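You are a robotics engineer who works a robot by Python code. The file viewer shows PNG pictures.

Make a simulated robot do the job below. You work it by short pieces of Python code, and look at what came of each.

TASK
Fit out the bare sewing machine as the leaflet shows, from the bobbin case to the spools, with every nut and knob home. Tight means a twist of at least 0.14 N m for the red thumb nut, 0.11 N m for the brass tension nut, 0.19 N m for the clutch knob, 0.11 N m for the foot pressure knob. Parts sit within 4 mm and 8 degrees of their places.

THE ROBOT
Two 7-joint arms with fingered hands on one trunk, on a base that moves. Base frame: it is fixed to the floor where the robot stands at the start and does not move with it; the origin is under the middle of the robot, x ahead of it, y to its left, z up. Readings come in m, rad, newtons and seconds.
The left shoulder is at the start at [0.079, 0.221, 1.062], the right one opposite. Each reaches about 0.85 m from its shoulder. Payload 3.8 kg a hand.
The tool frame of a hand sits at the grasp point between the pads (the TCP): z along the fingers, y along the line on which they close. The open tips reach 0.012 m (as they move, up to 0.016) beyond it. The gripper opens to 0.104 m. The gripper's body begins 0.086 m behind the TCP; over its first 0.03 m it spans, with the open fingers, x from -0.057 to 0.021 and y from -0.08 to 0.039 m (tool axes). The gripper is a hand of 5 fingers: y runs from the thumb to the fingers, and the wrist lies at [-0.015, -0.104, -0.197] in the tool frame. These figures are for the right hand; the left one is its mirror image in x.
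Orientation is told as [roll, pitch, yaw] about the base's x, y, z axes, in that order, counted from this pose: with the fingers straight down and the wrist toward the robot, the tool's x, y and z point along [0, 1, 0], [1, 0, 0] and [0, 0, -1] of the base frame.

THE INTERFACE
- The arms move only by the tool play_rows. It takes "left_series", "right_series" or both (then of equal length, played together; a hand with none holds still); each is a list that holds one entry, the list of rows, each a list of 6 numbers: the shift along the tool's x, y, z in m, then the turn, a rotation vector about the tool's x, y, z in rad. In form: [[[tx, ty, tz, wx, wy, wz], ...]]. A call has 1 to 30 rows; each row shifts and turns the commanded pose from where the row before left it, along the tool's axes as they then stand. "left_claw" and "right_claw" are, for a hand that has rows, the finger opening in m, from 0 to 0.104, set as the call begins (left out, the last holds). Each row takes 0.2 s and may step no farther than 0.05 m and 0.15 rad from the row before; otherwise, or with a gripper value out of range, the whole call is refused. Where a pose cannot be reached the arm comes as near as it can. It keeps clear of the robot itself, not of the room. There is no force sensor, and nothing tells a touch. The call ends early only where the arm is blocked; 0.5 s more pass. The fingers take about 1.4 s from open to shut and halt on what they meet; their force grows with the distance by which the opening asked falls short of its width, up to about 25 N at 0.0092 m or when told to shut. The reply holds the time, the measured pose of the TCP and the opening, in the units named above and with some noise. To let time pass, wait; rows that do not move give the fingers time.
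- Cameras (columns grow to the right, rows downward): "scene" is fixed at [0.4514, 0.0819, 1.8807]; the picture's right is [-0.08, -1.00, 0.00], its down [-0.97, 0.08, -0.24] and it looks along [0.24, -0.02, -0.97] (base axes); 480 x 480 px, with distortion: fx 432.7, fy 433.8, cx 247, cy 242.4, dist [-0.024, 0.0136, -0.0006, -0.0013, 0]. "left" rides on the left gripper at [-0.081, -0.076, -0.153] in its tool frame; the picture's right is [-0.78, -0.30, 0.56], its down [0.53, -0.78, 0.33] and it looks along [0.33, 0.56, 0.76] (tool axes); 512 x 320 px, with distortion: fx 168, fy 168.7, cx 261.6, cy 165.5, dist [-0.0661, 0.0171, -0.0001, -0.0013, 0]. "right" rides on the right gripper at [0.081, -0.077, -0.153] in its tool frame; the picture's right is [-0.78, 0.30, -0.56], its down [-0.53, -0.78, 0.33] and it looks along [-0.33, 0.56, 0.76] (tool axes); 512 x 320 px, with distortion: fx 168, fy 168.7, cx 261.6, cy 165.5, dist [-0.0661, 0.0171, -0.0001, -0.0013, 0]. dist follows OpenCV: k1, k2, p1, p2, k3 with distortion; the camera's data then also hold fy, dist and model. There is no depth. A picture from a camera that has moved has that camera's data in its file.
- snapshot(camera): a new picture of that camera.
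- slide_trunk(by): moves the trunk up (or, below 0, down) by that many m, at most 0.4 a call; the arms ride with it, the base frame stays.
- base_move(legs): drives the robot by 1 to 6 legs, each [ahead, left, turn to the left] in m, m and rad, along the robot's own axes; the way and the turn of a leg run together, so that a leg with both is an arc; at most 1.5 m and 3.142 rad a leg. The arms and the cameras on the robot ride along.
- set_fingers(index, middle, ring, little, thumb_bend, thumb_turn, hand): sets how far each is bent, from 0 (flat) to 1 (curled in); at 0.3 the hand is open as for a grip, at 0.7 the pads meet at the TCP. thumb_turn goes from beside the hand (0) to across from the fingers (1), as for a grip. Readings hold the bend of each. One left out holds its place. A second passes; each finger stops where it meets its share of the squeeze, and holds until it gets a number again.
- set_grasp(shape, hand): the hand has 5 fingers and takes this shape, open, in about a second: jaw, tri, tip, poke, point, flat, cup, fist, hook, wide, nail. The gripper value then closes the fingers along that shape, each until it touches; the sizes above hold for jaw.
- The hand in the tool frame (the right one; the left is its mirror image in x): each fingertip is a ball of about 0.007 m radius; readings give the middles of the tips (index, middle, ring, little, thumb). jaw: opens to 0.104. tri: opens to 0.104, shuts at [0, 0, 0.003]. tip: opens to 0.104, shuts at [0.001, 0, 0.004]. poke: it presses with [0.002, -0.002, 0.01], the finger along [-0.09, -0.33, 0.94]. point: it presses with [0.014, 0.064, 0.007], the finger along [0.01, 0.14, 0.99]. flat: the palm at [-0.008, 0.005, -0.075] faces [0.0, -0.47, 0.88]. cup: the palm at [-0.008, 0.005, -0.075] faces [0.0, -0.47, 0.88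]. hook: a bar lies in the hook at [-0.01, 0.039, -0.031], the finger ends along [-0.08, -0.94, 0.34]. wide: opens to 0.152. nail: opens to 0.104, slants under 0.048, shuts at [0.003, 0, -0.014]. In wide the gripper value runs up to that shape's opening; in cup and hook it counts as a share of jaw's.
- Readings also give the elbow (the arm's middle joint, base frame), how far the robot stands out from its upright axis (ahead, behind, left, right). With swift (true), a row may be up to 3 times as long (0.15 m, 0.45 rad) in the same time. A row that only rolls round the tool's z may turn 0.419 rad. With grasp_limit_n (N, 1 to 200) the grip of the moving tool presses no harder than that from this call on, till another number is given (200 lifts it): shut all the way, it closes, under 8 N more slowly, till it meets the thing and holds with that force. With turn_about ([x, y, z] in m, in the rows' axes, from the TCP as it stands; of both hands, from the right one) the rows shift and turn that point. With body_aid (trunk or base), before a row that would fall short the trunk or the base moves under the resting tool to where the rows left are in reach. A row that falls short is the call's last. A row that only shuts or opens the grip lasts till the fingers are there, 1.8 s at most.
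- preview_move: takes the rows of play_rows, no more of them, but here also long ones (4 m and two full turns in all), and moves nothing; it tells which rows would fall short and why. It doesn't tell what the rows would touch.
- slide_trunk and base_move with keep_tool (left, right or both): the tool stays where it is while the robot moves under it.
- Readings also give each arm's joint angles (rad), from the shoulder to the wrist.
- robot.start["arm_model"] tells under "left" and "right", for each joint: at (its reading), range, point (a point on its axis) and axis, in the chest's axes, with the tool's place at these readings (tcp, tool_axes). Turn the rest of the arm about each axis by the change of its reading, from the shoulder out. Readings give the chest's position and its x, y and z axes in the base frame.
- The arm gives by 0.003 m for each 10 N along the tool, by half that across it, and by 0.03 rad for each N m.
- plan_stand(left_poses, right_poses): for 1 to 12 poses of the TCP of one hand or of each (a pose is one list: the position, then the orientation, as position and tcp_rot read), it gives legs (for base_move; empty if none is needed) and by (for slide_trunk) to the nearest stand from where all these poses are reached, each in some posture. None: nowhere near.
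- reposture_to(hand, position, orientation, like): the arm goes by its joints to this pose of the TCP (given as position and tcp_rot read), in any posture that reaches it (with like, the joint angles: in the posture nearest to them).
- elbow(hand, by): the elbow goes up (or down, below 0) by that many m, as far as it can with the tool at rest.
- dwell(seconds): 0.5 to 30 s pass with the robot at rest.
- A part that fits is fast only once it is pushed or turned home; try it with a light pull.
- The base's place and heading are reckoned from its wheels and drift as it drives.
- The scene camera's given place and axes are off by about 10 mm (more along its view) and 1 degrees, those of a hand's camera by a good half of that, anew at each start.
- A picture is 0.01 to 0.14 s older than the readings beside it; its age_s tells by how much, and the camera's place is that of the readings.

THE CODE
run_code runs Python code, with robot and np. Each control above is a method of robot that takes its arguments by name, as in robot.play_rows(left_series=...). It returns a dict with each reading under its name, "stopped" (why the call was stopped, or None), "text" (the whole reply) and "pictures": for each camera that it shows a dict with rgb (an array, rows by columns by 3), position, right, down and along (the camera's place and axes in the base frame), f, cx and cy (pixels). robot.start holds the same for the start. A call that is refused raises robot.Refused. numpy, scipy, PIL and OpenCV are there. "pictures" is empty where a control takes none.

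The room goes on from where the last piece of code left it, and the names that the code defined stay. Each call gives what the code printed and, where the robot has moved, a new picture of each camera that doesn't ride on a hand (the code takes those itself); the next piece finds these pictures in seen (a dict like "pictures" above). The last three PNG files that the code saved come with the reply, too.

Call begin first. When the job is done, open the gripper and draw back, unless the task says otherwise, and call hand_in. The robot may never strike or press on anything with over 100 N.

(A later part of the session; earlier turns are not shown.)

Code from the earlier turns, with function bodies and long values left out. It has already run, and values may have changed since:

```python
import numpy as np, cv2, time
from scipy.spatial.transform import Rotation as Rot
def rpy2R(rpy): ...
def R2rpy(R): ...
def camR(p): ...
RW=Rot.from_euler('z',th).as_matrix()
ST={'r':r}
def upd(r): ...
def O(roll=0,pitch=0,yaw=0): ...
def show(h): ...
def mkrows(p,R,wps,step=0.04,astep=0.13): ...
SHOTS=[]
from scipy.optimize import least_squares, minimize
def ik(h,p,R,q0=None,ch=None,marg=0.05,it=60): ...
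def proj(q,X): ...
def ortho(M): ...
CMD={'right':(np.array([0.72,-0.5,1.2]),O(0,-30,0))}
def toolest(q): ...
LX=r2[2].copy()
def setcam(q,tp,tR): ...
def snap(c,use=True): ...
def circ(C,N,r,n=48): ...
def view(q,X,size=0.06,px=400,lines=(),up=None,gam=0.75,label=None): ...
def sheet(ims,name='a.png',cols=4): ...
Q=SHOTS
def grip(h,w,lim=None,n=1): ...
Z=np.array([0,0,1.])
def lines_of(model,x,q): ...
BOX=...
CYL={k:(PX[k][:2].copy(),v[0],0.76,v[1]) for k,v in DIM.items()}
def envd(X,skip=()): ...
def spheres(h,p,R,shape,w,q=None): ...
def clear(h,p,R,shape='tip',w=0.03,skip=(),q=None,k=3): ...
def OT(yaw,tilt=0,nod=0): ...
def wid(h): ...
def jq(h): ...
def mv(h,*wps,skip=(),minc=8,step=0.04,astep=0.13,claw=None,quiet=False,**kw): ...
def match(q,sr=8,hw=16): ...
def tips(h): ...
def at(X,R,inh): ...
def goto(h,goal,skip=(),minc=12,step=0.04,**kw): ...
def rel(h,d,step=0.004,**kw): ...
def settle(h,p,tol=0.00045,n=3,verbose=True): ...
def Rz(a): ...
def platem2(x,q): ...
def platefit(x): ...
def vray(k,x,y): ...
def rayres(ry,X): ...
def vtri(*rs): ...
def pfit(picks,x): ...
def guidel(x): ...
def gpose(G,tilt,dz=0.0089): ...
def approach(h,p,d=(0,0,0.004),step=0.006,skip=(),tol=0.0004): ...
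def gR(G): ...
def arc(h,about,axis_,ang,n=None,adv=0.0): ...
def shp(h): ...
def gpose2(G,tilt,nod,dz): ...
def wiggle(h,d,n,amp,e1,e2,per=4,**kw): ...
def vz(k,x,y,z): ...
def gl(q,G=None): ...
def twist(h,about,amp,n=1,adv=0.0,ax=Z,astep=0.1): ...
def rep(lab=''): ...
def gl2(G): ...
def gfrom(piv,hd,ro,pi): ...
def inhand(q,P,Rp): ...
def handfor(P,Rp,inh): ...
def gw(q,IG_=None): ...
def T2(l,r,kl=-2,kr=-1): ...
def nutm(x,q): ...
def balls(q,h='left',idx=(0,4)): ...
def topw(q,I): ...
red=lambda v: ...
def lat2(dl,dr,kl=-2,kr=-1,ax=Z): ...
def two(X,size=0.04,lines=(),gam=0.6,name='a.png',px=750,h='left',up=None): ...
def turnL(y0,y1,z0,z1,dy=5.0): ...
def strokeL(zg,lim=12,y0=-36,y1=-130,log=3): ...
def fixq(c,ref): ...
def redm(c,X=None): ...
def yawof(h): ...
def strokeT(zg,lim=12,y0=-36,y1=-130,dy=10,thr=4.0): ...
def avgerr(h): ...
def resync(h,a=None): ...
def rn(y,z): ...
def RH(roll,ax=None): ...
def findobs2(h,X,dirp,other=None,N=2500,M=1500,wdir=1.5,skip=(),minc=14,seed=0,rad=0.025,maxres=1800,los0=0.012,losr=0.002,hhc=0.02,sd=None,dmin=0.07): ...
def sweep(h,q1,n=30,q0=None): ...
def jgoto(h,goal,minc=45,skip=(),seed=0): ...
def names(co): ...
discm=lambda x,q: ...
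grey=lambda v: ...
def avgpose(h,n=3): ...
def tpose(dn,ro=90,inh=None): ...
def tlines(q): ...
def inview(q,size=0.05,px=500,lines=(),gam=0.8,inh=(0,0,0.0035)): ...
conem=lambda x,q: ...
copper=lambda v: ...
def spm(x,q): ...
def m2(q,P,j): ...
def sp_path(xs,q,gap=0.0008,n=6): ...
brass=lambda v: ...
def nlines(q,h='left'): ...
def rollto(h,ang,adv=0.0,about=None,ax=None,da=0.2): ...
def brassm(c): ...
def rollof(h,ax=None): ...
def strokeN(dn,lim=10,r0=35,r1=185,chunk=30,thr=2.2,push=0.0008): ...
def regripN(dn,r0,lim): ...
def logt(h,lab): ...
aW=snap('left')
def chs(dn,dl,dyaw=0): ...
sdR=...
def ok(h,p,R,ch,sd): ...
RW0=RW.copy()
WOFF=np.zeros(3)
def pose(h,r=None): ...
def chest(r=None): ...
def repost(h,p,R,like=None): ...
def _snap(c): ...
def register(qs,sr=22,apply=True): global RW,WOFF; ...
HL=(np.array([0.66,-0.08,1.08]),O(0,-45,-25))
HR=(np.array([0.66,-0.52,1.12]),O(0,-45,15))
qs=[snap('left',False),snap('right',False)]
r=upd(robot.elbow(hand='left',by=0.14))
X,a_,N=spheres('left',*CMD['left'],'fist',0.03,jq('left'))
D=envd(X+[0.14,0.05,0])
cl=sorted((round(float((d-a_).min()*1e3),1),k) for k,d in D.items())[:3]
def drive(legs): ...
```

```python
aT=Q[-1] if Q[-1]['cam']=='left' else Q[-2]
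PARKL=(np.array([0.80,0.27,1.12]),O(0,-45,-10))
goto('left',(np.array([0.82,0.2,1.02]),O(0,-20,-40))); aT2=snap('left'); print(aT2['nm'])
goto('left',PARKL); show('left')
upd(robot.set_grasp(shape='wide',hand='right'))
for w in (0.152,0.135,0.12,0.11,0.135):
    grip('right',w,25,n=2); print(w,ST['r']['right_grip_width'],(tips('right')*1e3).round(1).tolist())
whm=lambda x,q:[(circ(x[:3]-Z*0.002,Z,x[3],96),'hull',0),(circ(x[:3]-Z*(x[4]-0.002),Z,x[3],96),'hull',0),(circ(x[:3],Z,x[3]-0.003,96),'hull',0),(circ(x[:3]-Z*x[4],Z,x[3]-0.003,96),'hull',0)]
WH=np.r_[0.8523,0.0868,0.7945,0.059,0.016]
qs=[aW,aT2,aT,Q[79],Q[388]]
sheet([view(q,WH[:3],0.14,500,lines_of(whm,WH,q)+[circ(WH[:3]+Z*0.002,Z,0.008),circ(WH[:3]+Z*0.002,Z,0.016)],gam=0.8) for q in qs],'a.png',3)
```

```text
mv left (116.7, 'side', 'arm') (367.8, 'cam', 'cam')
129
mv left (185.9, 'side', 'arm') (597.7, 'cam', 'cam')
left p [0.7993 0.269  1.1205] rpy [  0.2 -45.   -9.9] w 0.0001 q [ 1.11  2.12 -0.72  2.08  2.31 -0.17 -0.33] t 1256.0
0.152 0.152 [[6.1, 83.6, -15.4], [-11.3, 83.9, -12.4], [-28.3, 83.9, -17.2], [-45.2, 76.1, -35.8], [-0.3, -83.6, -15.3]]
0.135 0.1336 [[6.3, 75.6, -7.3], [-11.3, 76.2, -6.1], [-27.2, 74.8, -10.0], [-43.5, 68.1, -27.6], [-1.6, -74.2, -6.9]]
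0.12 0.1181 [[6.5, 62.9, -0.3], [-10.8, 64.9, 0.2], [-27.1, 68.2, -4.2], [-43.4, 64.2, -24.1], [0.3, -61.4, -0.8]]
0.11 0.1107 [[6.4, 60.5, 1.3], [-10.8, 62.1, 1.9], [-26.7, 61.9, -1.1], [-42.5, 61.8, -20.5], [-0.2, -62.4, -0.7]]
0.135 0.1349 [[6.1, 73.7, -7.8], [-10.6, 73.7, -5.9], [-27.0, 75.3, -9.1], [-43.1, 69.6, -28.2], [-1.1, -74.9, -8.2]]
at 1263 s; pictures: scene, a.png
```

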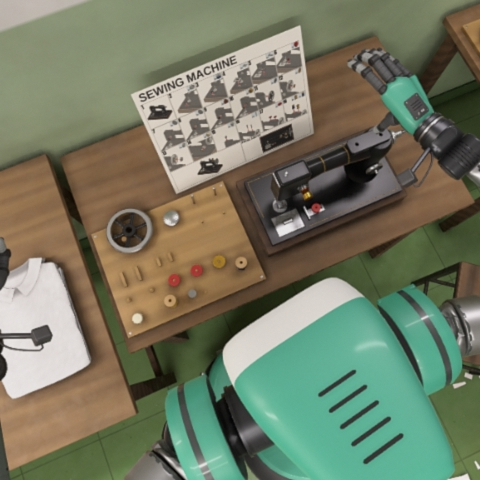

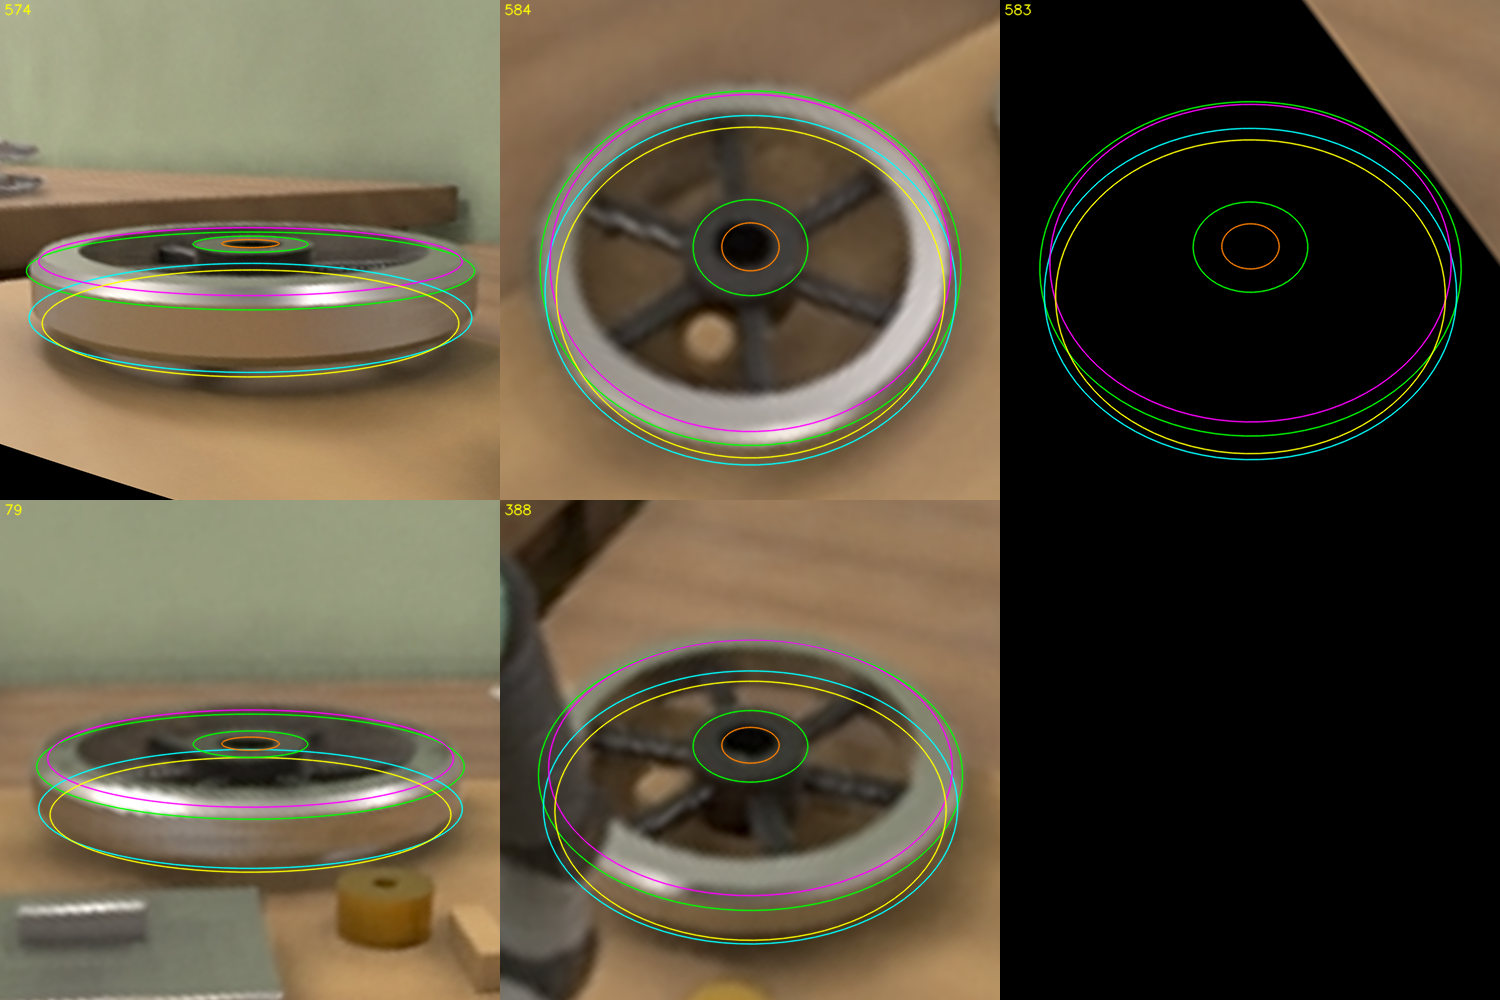

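```python
WH=np.r_[0.8533,0.0884,0.7955,0.059,0.016]; CYL['wheel']=(WH[:2].copy(),0.059,0.76,0.798)
INW=np.array([-0.006,0.0003,0.0005])
for y in (30,45,60):
    R=OT(y); p=at(np.r_[WH[:2],0.7875],R,INW); q=ok('right',p,R,chest(),[jq('right')]+sdR); print(y,q,clear('right',p,R,'jaw',0.134,('wheel','board','table'),q,k=3))
Rg=OT(45); pg=at(np.r_[WH[:2],0.7875],Rg,INW)
goto('right',(pg+[0,0,0.06],Rg),minc=25); a=snap('right'); print(resync('right',a),a['nm']); show('right')
sheet([view(a,WH[:3],0.2,750,l,gam=0.8) for l in ((),lines_of(whm,WH,a)[:3]+[circ(WH[:3]+Z*0.002,Z,0.008)])],'a.png',2)
```

```text
30 [ 1.5127 -0.2655 -1.3943  0.9477  0.762  -1.1018  0.7517] [(18.2, 'railC', 'thumb'), (33.7, 'railD', 'thumb'), (43.8, 'railB', 'thumb')]
45 [ 1.5251 -0.2175 -1.3942  0.9489  0.9542 -0.9928  0.4207] [(29.4, 'railC', 'thumb'), (32.0, 'railD', 'thumb'), (47.9, 'tnut', 'arm')]
60 [ 1.5469 -0.2125 -1.3956  0.8727  1.2136 -0.9298  0.0149] [(30.5, 'clutch', 'thumb'), (43.2, 'head', 'arm'), (43.4, 'railD', 'thumb')]
mv right (30.9, 'head', 'thumb') (155.1, 'cam', 'thumb')
(array([0.2, 0. , 0.1]), array([-0.002 , -0.0044, -0.0003])) 0
right p [0.8503 0.0924 0.8477] rpy [ 0.2  0.1 45. ] w 0.1349 q [ 1.74 -0.2  -1.52  0.98  1.21 -0.99  0.46] t 1267.3
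at 1267 s; pictures: scene, a.png
```

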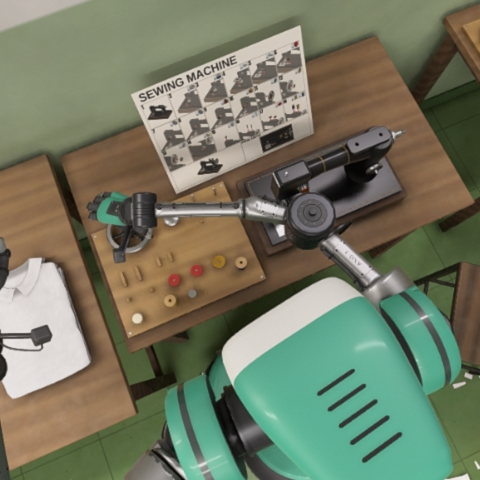

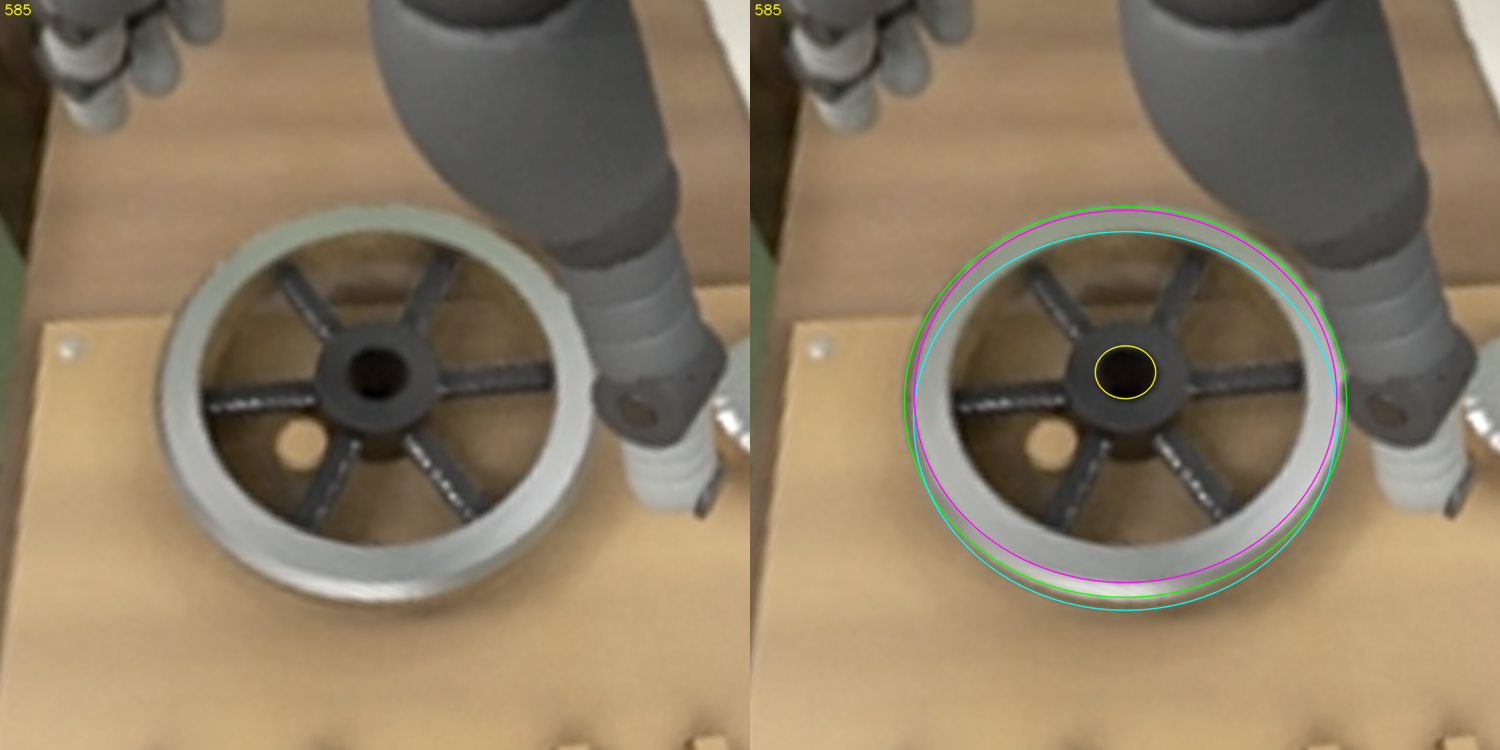

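```python
def armclear(h,skip=()):
    X,a_,N=spheres(h,*CMD[h],shp(h),wid(h),jq(h)); m=np.array([n=='arm' for n in N]); D=envd(X[m],skip); return sorted((round(float((d-a_[m]).min()*1e3),1),k) for k,d in D.items())[:2],(RW.T@np.array(ST['r'][h+'_elbow'])+WOFF).round(3)
print(armclear('right'))
mv('right',(pg+[0,0,0.025],Rg),skip=('wheel',),step=0.012); print(armclear('right')); assert armclear('right')[0][0][0]>35
mv('right',(pg+[0,0,0.005],Rg),skip=('wheel','board'),step=0.006); print(armclear('right'))
a=approach('right',pg)
grip('right',0.100,22,n=3); b=snap('right'); print(ST['r']['right_grip_width'],(tips('right')*1e3).round(1).tolist(),avgerr('right'))
sheet([view(q,WH[:3],0.17,750,lines_of(whm,WH,q)[:1]+[circ(WH[:3]+Z*0.002,Z,0.008)],gam=0.8) for q in (a,b)],'a.png',2)
```

```text
([(54.9, 'head'), (71.9, 'hstud')], array([ 0.631, -0.284,  1.045]))
mv right (28.2, 'board', 'thumb') (180.8, 'cam', 'thumb')
([(48.3, 'head'), (62.6, 'tnut')], array([ 0.629, -0.281,  1.028]))
mv right (22.0, 'table', 'index') (203.0, 'cam', 'thumb')
([(48.4, 'head'), (61.1, 'tnut')], array([ 0.629, -0.282,  1.018]))
settle err mm [-0.12  0.29  0.21] nm 0 it 2
0.1094 [[5.9, 62.9, 1.3], [-11.4, 60.6, 2.5], [-28.0, 59.5, 0.2], [-43.8, 54.4, -16.4], [1.5, -64.9, -0.4]] [ 0.9015 -1.1683  3.2996]
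at 1273 s; pictures: scene, a.png
```

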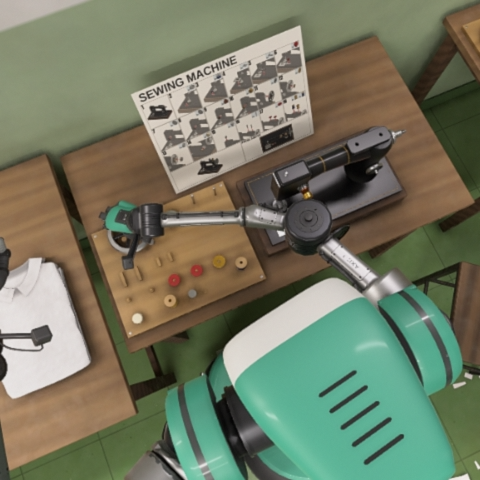

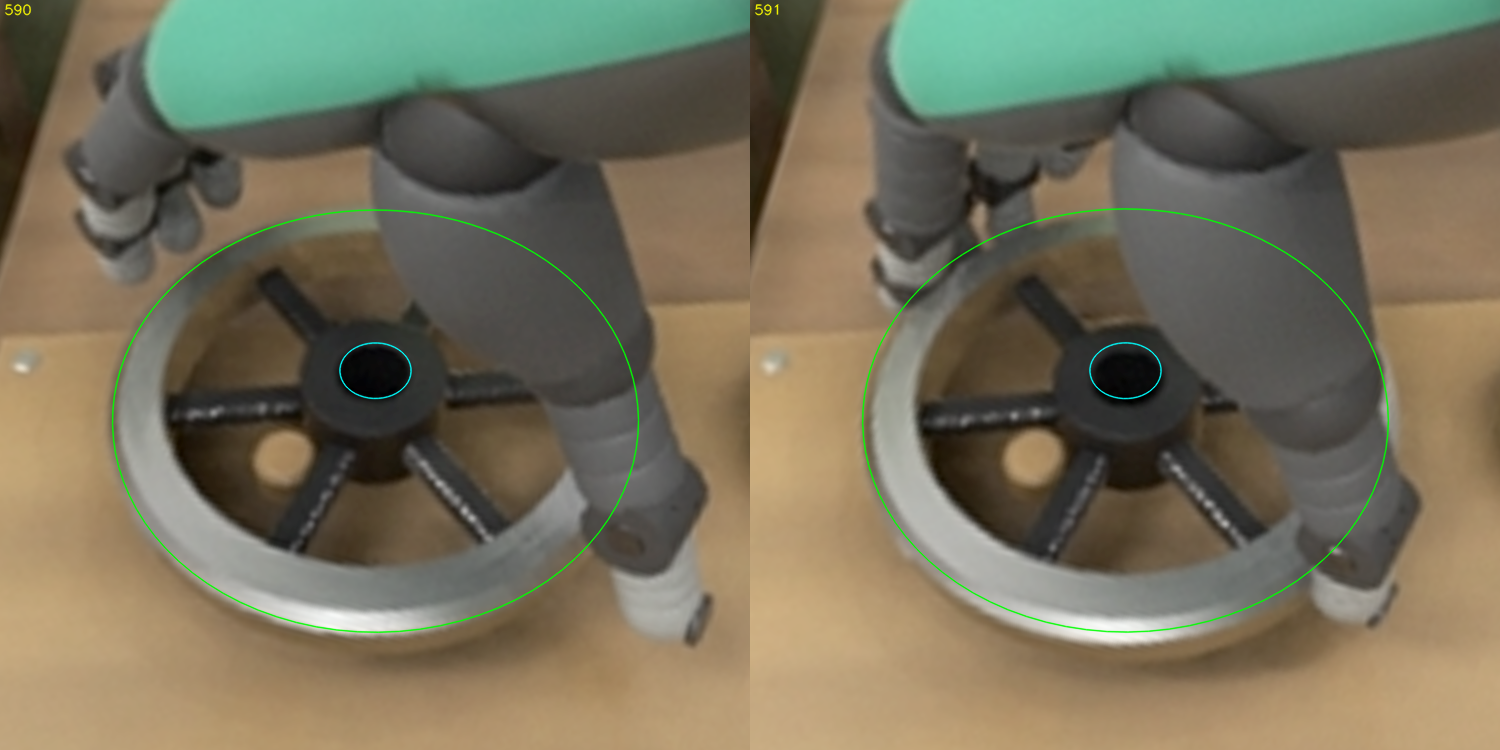

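```python
rel('right',[0,0,0.008],step=0.002); c=snap('right'); print(ST['r']['right_grip_width'],(tips('right')*1e3).round(1).tolist(),avgerr('right'))
rel('right',[0,0,0.022],step=0.004); d=snap('right'); upd(robot.dwell(seconds=2)); e_=snap('right'); print(ST['r']['right_grip_width'],(tips('right')*1e3).round(1).tolist(),avgerr('right'))
def hl(q,C=np.array([-0.006,0.0003,-0.0075])):
    P=q['vp']+q['vR']@C; N=-q['vR'][:,2]; return [circ(P-N*0.002,N,0.059,96),circ(P+N*0.002,N,0.008),circ(P+N*0.002,N,0.016)]
sheet([inview(q,0.16,500,hl(q),inh=(-0.006,0,-0.005)) for q in (b,c,e_)],'a.png',3)
```

```text
0.1064 [[6.9, 62.6, 0.9], [-10.7, 64.6, 3.3], [-27.4, 61.0, -0.2], [-43.4, 52.7, -16.5], [-1.1, -63.3, 0.0]] [ 1.2344 -0.2254 -1.0004]
0.0967 [[5.4, 57.5, 2.5], [-11.5, 57.4, 4.2], [-26.0, 58.2, -0.2], [-42.7, 56.1, -18.6], [0.3, -58.5, 2.4]] [ 1.4174 -0.6081  0.8996]
at 1278 s; pictures: scene, a.png
```

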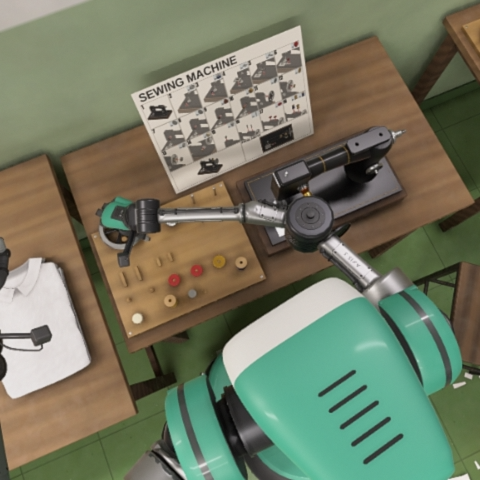

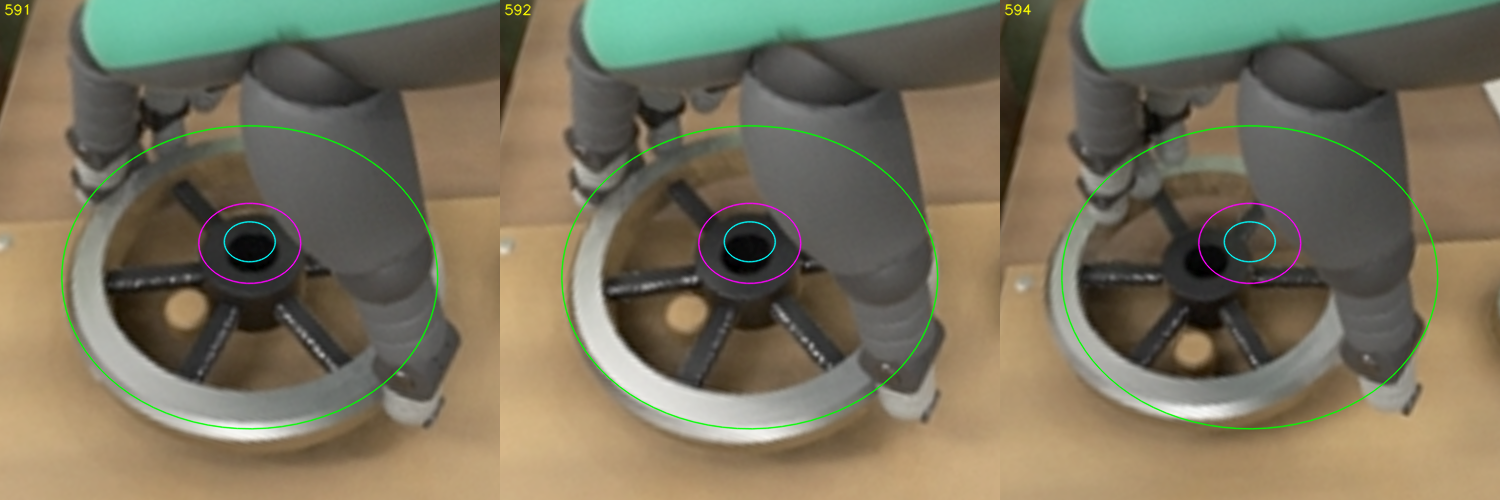

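```python
grip('right',0.14); rel('right',[0,0,0.04],step=0.01); f_=snap('right')
sheet([view(q,WH[:3],0.2,500,lines_of(whm,WH,q)[:1]+[circ(WH[:3]+Z*0.002,Z,0.008)],gam=0.8) for q in (b,c,d,e_,f_)],'a.png',3)
```

```text
at 1280 s; pictures: scene, a.png
```

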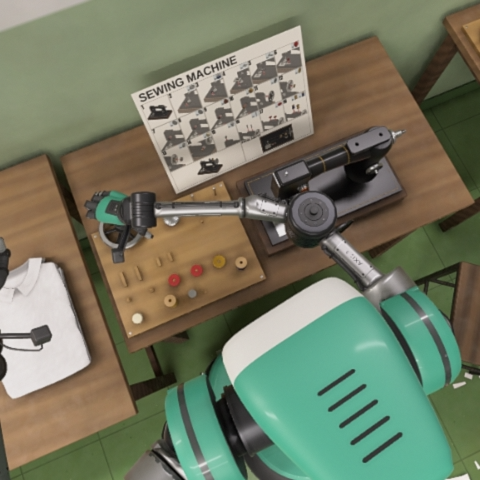

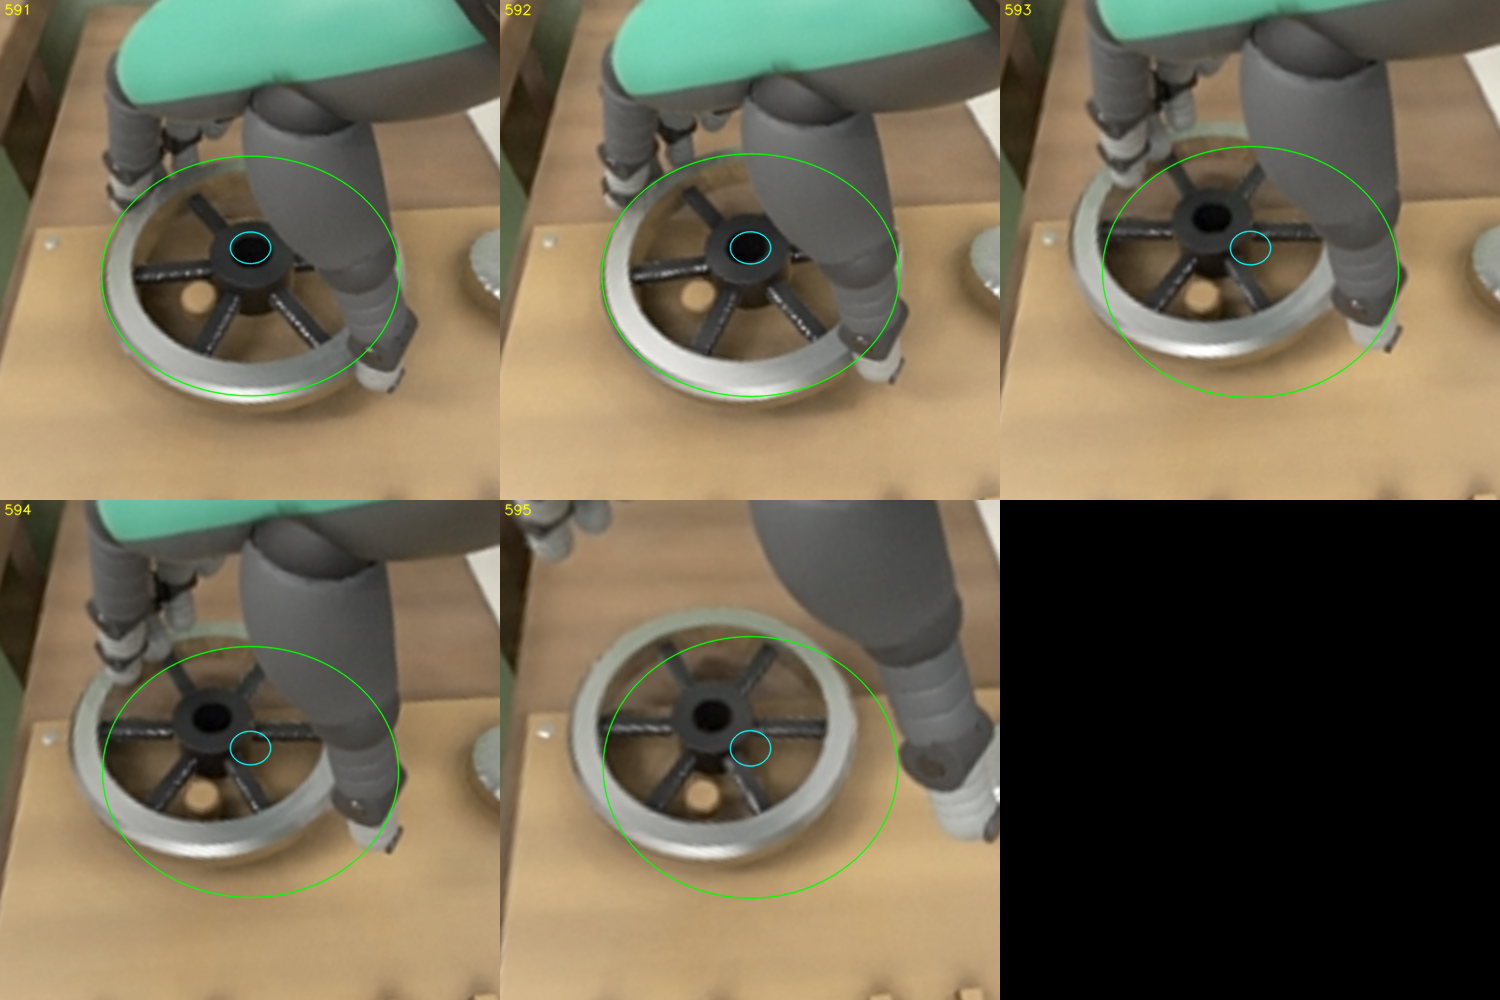

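```python
sheet([view(f_,WH[:3]+[0.014,0.014,0],0.14,1000,(),gam=0.7)],'a.png',1)
```

```text
at 1280 s; pictures: a.png
```

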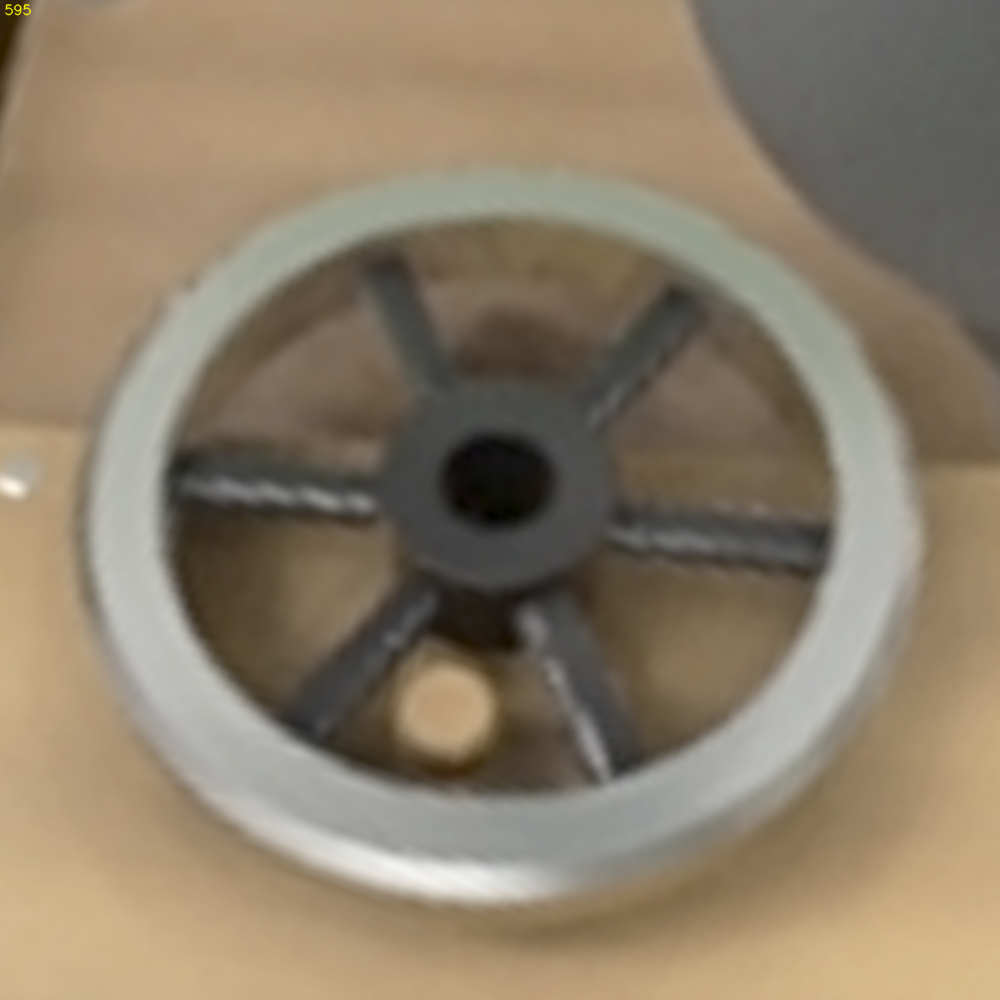

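```python
hub=vz(-1,498,480,0.7965); print(hub)
inner=[vz(-1,*xy,0.7955) for xy in ((165,505),(840,520),(510,215),(490,798))]; print(np.mean(inner,0),[np.linalg.norm(p-np.mean(inner,0)).round(4) for p in inner])
sp=[vz(-1,*xy,0.7875) for xy in ((180,475),(830,548),(380,258),(620,775),(692,295),(305,725))]
ang=[np.degrees(np.arctan2(*(sp[i]-sp[i+1])[[1,0]])) for i in (0,2,4)]; print(ang,np.mean(sp,0)); print('peg',vz(-1,447,708,0.779),vz(-1,447,708,0.783))
upd(robot.set_grasp(shape='tri',hand='right'))
for w in (0.092,0.08,0.07,0.09):
    grip('right',w,25,n=2); print(w,ST['r']['right_grip_width'],(tips('right')*1e3).round(1).tolist())
```

```text
[0.87   0.1028 0.7965]
[0.868  0.1022 0.7955] [np.float64(0.047), np.float64(0.0473), np.float64(0.0507), np.float64(0.0451)]
[np.float64(84.8215766065944), np.float64(24.059345610474015), np.float64(-35.450364677214615)] [0.8721 0.1024 0.7875]
peg [0.8428 0.1089 0.779 ] [0.8409 0.1087 0.783 ]
0.092 0.0932 [[8.5, 48.3, 5.9], [-8.9, 51.3, 3.6], [-25.0, -7.6, -56.3], [-35.5, -8.1, -62.1], [-0.4, -52.0, 4.6]]
0.08 0.0818 [[8.6, 47.0, 4.2], [-9.0, 47.7, 3.8], [-25.1, -6.4, -54.3], [-37.3, -8.4, -61.7], [-0.2, -47.6, 3.5]]
0.07 0.0724 [[8.9, 42.2, 4.0], [-9.4, 41.9, 3.8], [-25.1, -6.4, -54.3], [-35.9, -8.1, -60.9], [-0.8, -43.1, 2.1]]
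0.09 0.0907 [[8.5, 51.8, 4.1], [-7.8, 51.9, 3.5], [-25.1, -6.4, -54.3], [-35.9, -8.1, -60.9], [0.2, -53.0, 2.4]]
at 1285 s; pictures: scene
```

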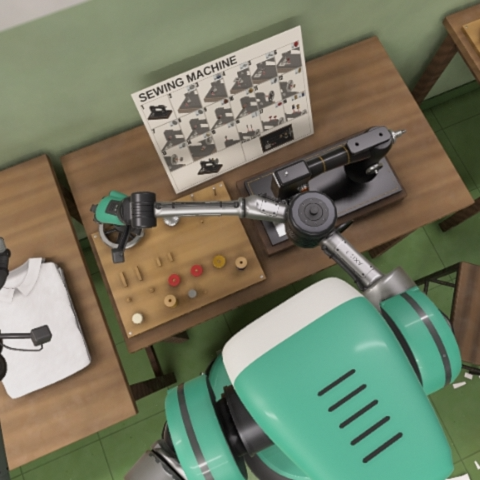

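```python
WH[:2]=[0.8705,0.1026]; CYL['wheel']=(WH[:2].copy(),0.059,0.76,0.798)
INW=np.array([0,-0.0212,0.0035]); Rg=OT(54.5); pg=at(np.r_[WH[:2],0.7893],Rg,INW); print(pg)
for dz in (0.06,0.03,0):
    q,e=ik('right',pg+[0,0,dz],Rg,marg=0.05); print(q.round(2),e.round(4),clear('right',pg+[0,0,dz],Rg,'tri',0.088,('wheel','board','table'),q))
rows=mkrows(*CMD['right'],[(pg+[0,0,0.04],Rg),(pg,Rg)],0.03,0.1); print(robot.preview_move(right_series=[rows])['text'][:400])
```

```text
[0.8828 0.1199 0.7928]
[ 1.83 -0.35 -1.69  0.62  1.65 -0.85  0.05] 0.0176 [(68.4, 'side', 'index'), (83.2, 'head', 'arm'), (94.3, 'clutch', 'thumb')]
[ 1.78 -0.35 -1.73  0.6   1.64 -0.8   0.05] 0.024 [(63.1, 'side', 'index'), (75.5, 'head', 'arm'), (80.1, 'clutch', 'thumb')]
[ 1.73 -0.35 -1.76  0.59  1.62 -0.76  0.05] 0.0319 [(62.5, 'side', 'index'), (69.2, 'head', 'arm'), (70.7, 'clutch', 'thumb')]
right hand would fall short: row 2, 4 (row 2: joint 2 at its end (1 is at the shoulder); short by 0.01 m and 0.035 rad; the last pose is in reach with the trunk moved by -0.05 m; with body_aid the robot looks for a place from which the rows are in reach)
right fingertips at the last pose, as now bent (base frame): [[0.799, 0.46, 0.789], [0.815, 0.455, 0.789], [0.815, 0.393, 0.848], [0.825, 0.389,
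at 1285 s; pictures: scene
```

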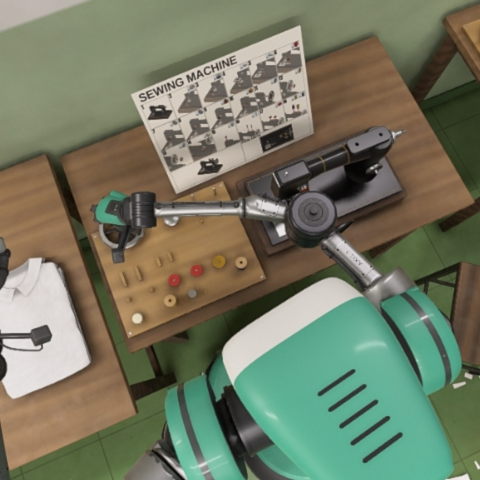

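```python
rel('right',[0,0,0.03],step=0.01)
print([clear(h,CMD[h][0]+[0,0.07,0],CMD[h][1],shp(h),wid(h),(),None,k=1) for h in CMD])
r=upd(robot.base_move(legs=[[0.0,0.07,0.0]])); print(r.get('stopped'),r.get('robot x, y, heading'))
for h in CMD: CMD[h]=pose(h)
q=snap('left',False); x=register([q],apply=False)
for h in CMD: resync(h)
grip('right',0.088)
mv('right',(pg+[0,0,0.05],Rg)); a=snap('right'); print(resync('right',a),armclear('right')); show('right')
def wl(q,W=None):
    W=WH if W is None else W
    return [circ(W[:3]-Z*0.002,Z,0.059,96),circ(W[:3]+Z*0.001,Z,0.008),circ(W[:3]+Z*0.001,Z,0.016)]+[np.array([W[:3]-Z*0.008+Rz(np.radians(24.5+60*k))@[s*0.047,0,0] for s in (-1,1)]) for k in range(3)]
sheet([view(a,WH[:3],0.15,750,l,gam=0.8) for l in ((),wl(a))],'a.png',2)
```

```text
[[(58.5, 'side', 'index')], [(294.4, 'side', 'thumb')]]
None [0.2801, 0.016, 0.336]
reg [-0.14  1.54  0.2 ] n [5] med px 0.02 nuis [-0.   0.  -0.1  0.3  0.2 -0. ]
mv right (34.0, 'wheel', 'thumb') (166.3, 'cam', 'thumb')
(array([ 0.3,  0.3, -1.1]), array([ 0.0008,  0.0029, -0.0003])) ([(54.0, 'head'), (76.0, 'hstud')], array([ 0.637, -0.236,  1.031]))
right p [0.8831 0.1203 0.8409] rpy [-0.2 -0.1 54.6] w 0.0891 q [ 1.7  -0.12 -1.44  0.91  1.34 -0.96  0.08] t 1290.2
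at 1290 s; pictures: scene, a.png
```

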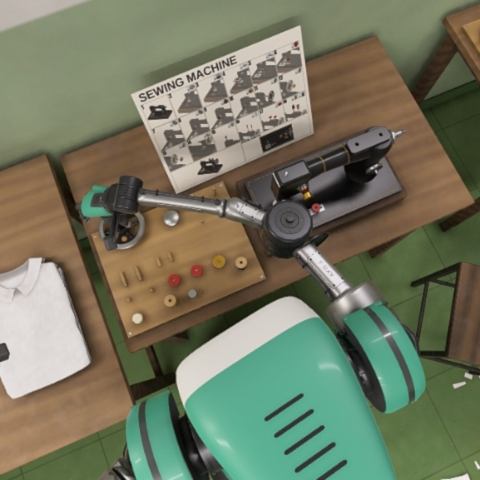

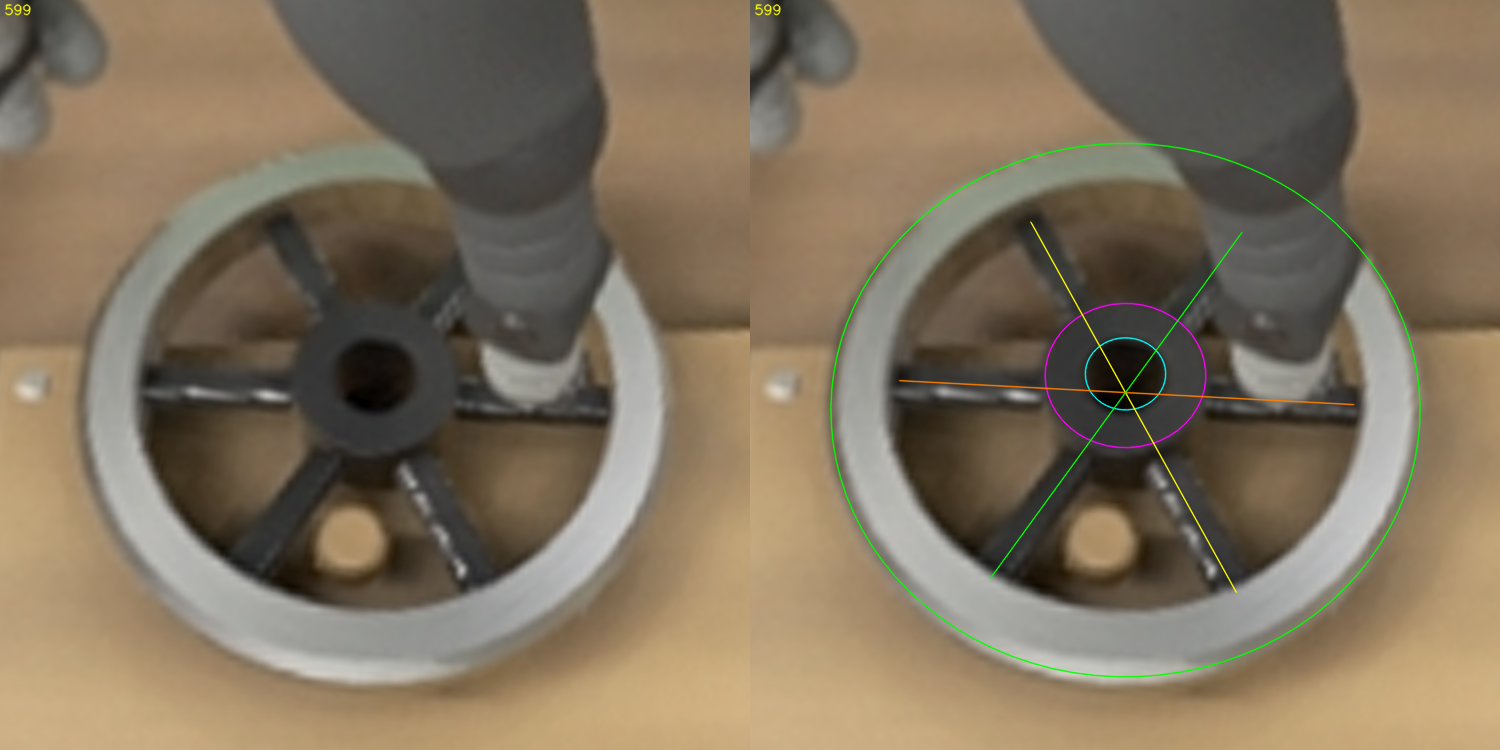

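```python
import inspect
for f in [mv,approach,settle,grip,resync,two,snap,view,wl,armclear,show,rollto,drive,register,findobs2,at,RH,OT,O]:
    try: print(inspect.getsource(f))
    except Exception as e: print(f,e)
show()
```

```text
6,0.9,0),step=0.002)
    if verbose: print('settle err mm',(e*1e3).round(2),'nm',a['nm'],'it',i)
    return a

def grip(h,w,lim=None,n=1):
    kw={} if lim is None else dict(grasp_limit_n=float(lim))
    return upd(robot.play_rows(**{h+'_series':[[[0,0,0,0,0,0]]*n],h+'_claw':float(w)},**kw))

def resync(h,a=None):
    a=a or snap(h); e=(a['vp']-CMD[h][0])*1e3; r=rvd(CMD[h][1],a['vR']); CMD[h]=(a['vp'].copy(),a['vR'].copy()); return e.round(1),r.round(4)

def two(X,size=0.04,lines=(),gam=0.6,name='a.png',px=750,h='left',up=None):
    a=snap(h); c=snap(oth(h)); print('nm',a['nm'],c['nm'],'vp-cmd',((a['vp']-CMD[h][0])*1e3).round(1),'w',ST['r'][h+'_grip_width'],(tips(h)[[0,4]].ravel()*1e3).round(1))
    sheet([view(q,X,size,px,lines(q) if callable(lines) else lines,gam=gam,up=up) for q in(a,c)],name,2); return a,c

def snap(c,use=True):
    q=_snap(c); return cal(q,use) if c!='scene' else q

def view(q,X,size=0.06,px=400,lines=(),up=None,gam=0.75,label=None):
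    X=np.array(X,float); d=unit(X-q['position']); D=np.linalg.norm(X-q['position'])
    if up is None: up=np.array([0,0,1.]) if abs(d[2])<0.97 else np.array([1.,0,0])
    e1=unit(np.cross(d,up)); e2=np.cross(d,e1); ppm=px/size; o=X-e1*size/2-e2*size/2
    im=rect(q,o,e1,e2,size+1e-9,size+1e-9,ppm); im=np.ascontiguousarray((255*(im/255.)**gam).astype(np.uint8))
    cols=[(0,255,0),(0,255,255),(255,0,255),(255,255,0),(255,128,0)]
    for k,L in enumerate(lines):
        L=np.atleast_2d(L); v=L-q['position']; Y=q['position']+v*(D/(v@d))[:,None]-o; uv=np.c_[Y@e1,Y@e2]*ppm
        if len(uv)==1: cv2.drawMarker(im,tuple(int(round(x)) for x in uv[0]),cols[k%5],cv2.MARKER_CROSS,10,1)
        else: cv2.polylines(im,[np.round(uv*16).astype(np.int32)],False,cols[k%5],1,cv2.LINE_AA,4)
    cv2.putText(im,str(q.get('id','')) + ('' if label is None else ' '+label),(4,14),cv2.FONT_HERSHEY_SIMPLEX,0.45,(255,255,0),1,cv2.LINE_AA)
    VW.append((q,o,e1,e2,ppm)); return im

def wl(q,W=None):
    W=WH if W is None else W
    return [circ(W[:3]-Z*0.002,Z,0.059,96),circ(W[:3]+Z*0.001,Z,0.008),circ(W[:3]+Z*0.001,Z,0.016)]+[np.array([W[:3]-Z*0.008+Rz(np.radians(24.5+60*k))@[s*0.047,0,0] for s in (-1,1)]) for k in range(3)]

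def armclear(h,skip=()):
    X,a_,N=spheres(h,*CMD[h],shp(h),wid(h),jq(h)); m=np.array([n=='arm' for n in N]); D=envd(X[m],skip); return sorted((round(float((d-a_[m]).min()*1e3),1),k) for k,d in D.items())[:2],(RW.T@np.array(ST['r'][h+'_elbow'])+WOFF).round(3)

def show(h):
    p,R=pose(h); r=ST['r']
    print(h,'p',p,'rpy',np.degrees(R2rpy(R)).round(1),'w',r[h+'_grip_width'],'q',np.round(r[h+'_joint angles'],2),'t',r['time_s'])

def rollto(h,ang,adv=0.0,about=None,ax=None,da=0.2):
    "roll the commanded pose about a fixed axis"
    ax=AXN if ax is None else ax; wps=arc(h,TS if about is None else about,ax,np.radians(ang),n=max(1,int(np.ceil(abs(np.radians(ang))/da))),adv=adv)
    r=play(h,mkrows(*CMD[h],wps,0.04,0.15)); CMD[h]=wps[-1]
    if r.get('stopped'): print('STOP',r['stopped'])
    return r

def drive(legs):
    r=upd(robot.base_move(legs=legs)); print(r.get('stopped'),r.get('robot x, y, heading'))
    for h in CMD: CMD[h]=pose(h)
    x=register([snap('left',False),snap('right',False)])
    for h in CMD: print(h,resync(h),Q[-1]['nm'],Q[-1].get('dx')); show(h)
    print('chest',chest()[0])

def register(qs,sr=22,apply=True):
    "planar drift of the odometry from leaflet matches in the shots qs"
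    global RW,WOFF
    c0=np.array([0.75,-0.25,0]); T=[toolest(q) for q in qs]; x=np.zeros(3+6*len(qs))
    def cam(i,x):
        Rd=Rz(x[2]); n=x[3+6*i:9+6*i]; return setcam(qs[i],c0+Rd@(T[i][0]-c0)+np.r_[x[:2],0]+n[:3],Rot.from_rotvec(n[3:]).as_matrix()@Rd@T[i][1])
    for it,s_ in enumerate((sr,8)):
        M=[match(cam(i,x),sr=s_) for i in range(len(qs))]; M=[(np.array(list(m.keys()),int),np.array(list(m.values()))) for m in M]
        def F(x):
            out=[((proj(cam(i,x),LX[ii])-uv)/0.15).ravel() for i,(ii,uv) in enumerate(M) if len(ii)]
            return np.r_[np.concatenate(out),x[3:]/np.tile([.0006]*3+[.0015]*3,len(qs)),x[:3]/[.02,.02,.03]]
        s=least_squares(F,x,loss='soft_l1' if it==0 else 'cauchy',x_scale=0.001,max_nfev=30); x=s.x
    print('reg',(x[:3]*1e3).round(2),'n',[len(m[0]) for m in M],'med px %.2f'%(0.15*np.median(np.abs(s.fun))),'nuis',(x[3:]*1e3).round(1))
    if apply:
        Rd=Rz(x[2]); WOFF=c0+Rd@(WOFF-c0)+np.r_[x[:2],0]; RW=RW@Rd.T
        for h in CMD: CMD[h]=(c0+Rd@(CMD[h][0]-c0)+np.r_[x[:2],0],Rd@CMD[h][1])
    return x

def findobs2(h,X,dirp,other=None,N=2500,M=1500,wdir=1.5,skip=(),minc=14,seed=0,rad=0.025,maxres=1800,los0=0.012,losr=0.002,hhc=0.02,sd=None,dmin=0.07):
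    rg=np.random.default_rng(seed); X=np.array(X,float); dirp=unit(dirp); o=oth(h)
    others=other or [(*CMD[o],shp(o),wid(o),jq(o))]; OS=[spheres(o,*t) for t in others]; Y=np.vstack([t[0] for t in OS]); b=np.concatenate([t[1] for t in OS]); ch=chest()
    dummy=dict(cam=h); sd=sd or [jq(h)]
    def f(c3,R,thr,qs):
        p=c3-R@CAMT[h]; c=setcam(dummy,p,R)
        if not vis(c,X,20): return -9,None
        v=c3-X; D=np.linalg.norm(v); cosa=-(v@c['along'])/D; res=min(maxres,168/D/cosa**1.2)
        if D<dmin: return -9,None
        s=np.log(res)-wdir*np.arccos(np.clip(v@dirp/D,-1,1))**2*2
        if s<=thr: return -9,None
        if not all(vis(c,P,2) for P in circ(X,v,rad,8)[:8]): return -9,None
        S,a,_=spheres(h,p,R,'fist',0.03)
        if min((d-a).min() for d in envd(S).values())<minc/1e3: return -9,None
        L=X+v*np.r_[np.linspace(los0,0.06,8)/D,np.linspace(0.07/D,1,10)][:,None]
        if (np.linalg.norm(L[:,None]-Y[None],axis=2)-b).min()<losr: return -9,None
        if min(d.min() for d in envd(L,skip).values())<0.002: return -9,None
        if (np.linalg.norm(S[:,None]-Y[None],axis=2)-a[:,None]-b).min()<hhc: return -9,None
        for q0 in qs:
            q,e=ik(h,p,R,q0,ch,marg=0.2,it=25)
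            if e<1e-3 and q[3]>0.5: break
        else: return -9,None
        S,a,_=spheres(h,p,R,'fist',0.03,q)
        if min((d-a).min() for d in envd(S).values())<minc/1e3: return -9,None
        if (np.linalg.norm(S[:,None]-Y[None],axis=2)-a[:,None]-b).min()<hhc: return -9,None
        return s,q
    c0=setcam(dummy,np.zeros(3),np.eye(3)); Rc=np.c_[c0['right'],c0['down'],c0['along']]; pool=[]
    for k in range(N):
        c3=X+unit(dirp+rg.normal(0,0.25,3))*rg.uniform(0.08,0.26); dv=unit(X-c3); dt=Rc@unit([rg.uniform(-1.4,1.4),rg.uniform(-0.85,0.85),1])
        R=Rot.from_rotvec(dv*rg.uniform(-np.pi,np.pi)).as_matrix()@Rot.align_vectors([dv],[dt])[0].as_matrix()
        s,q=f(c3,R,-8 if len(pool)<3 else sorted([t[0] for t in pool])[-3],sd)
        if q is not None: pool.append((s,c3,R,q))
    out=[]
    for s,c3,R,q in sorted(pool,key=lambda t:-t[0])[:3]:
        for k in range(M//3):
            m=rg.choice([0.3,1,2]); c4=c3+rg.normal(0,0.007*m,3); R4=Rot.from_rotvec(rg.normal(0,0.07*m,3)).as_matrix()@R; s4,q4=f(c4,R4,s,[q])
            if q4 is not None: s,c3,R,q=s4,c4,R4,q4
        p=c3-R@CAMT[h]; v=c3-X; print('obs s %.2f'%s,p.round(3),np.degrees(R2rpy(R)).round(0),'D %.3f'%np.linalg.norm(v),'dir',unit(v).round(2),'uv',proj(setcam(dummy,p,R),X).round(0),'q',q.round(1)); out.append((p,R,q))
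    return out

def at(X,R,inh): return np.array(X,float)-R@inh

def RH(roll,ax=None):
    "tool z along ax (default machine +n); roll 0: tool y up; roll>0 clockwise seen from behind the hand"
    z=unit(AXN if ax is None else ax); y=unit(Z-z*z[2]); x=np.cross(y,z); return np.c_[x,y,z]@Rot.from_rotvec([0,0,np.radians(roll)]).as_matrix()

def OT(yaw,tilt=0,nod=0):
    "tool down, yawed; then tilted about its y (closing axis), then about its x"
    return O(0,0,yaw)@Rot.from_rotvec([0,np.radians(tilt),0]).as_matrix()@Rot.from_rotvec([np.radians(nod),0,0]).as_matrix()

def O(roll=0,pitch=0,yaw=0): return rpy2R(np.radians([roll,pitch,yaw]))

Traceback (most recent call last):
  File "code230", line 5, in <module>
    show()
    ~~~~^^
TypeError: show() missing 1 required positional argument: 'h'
at 1290 s; pictures: none, as the robot has not moved
```

```python
show('right'); show('left'); print(pg,INW,WH)
a,c=two(WH[:3],0.18,wl,h='right')
```

```text
right p [0.8831 0.1203 0.8409] rpy [-0.2 -0.1 54.6] w 0.0891 q [ 1.7  -0.12 -1.44  0.91  1.34 -0.96  0.08] t 1290.2
left p [0.8017 0.3384 1.1205] rpy [  0.1 -45.  -10.1] w 0.0001 q [ 1.13  2.11 -0.72  2.08  2.25 -0.18 -0.28] t 1290.2
[0.8828 0.1199 0.7928] [ 0.     -0.0212  0.0035] [0.8705 0.1026 0.7955 0.059  0.016 ]
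nm 0 17 vp-cmd [ 0.1  0.1 -0.4] w 0.0891 [  8.7  50.4   4.    0.3 -52.4   2.7]
at 1290 s; pictures: a.png
```

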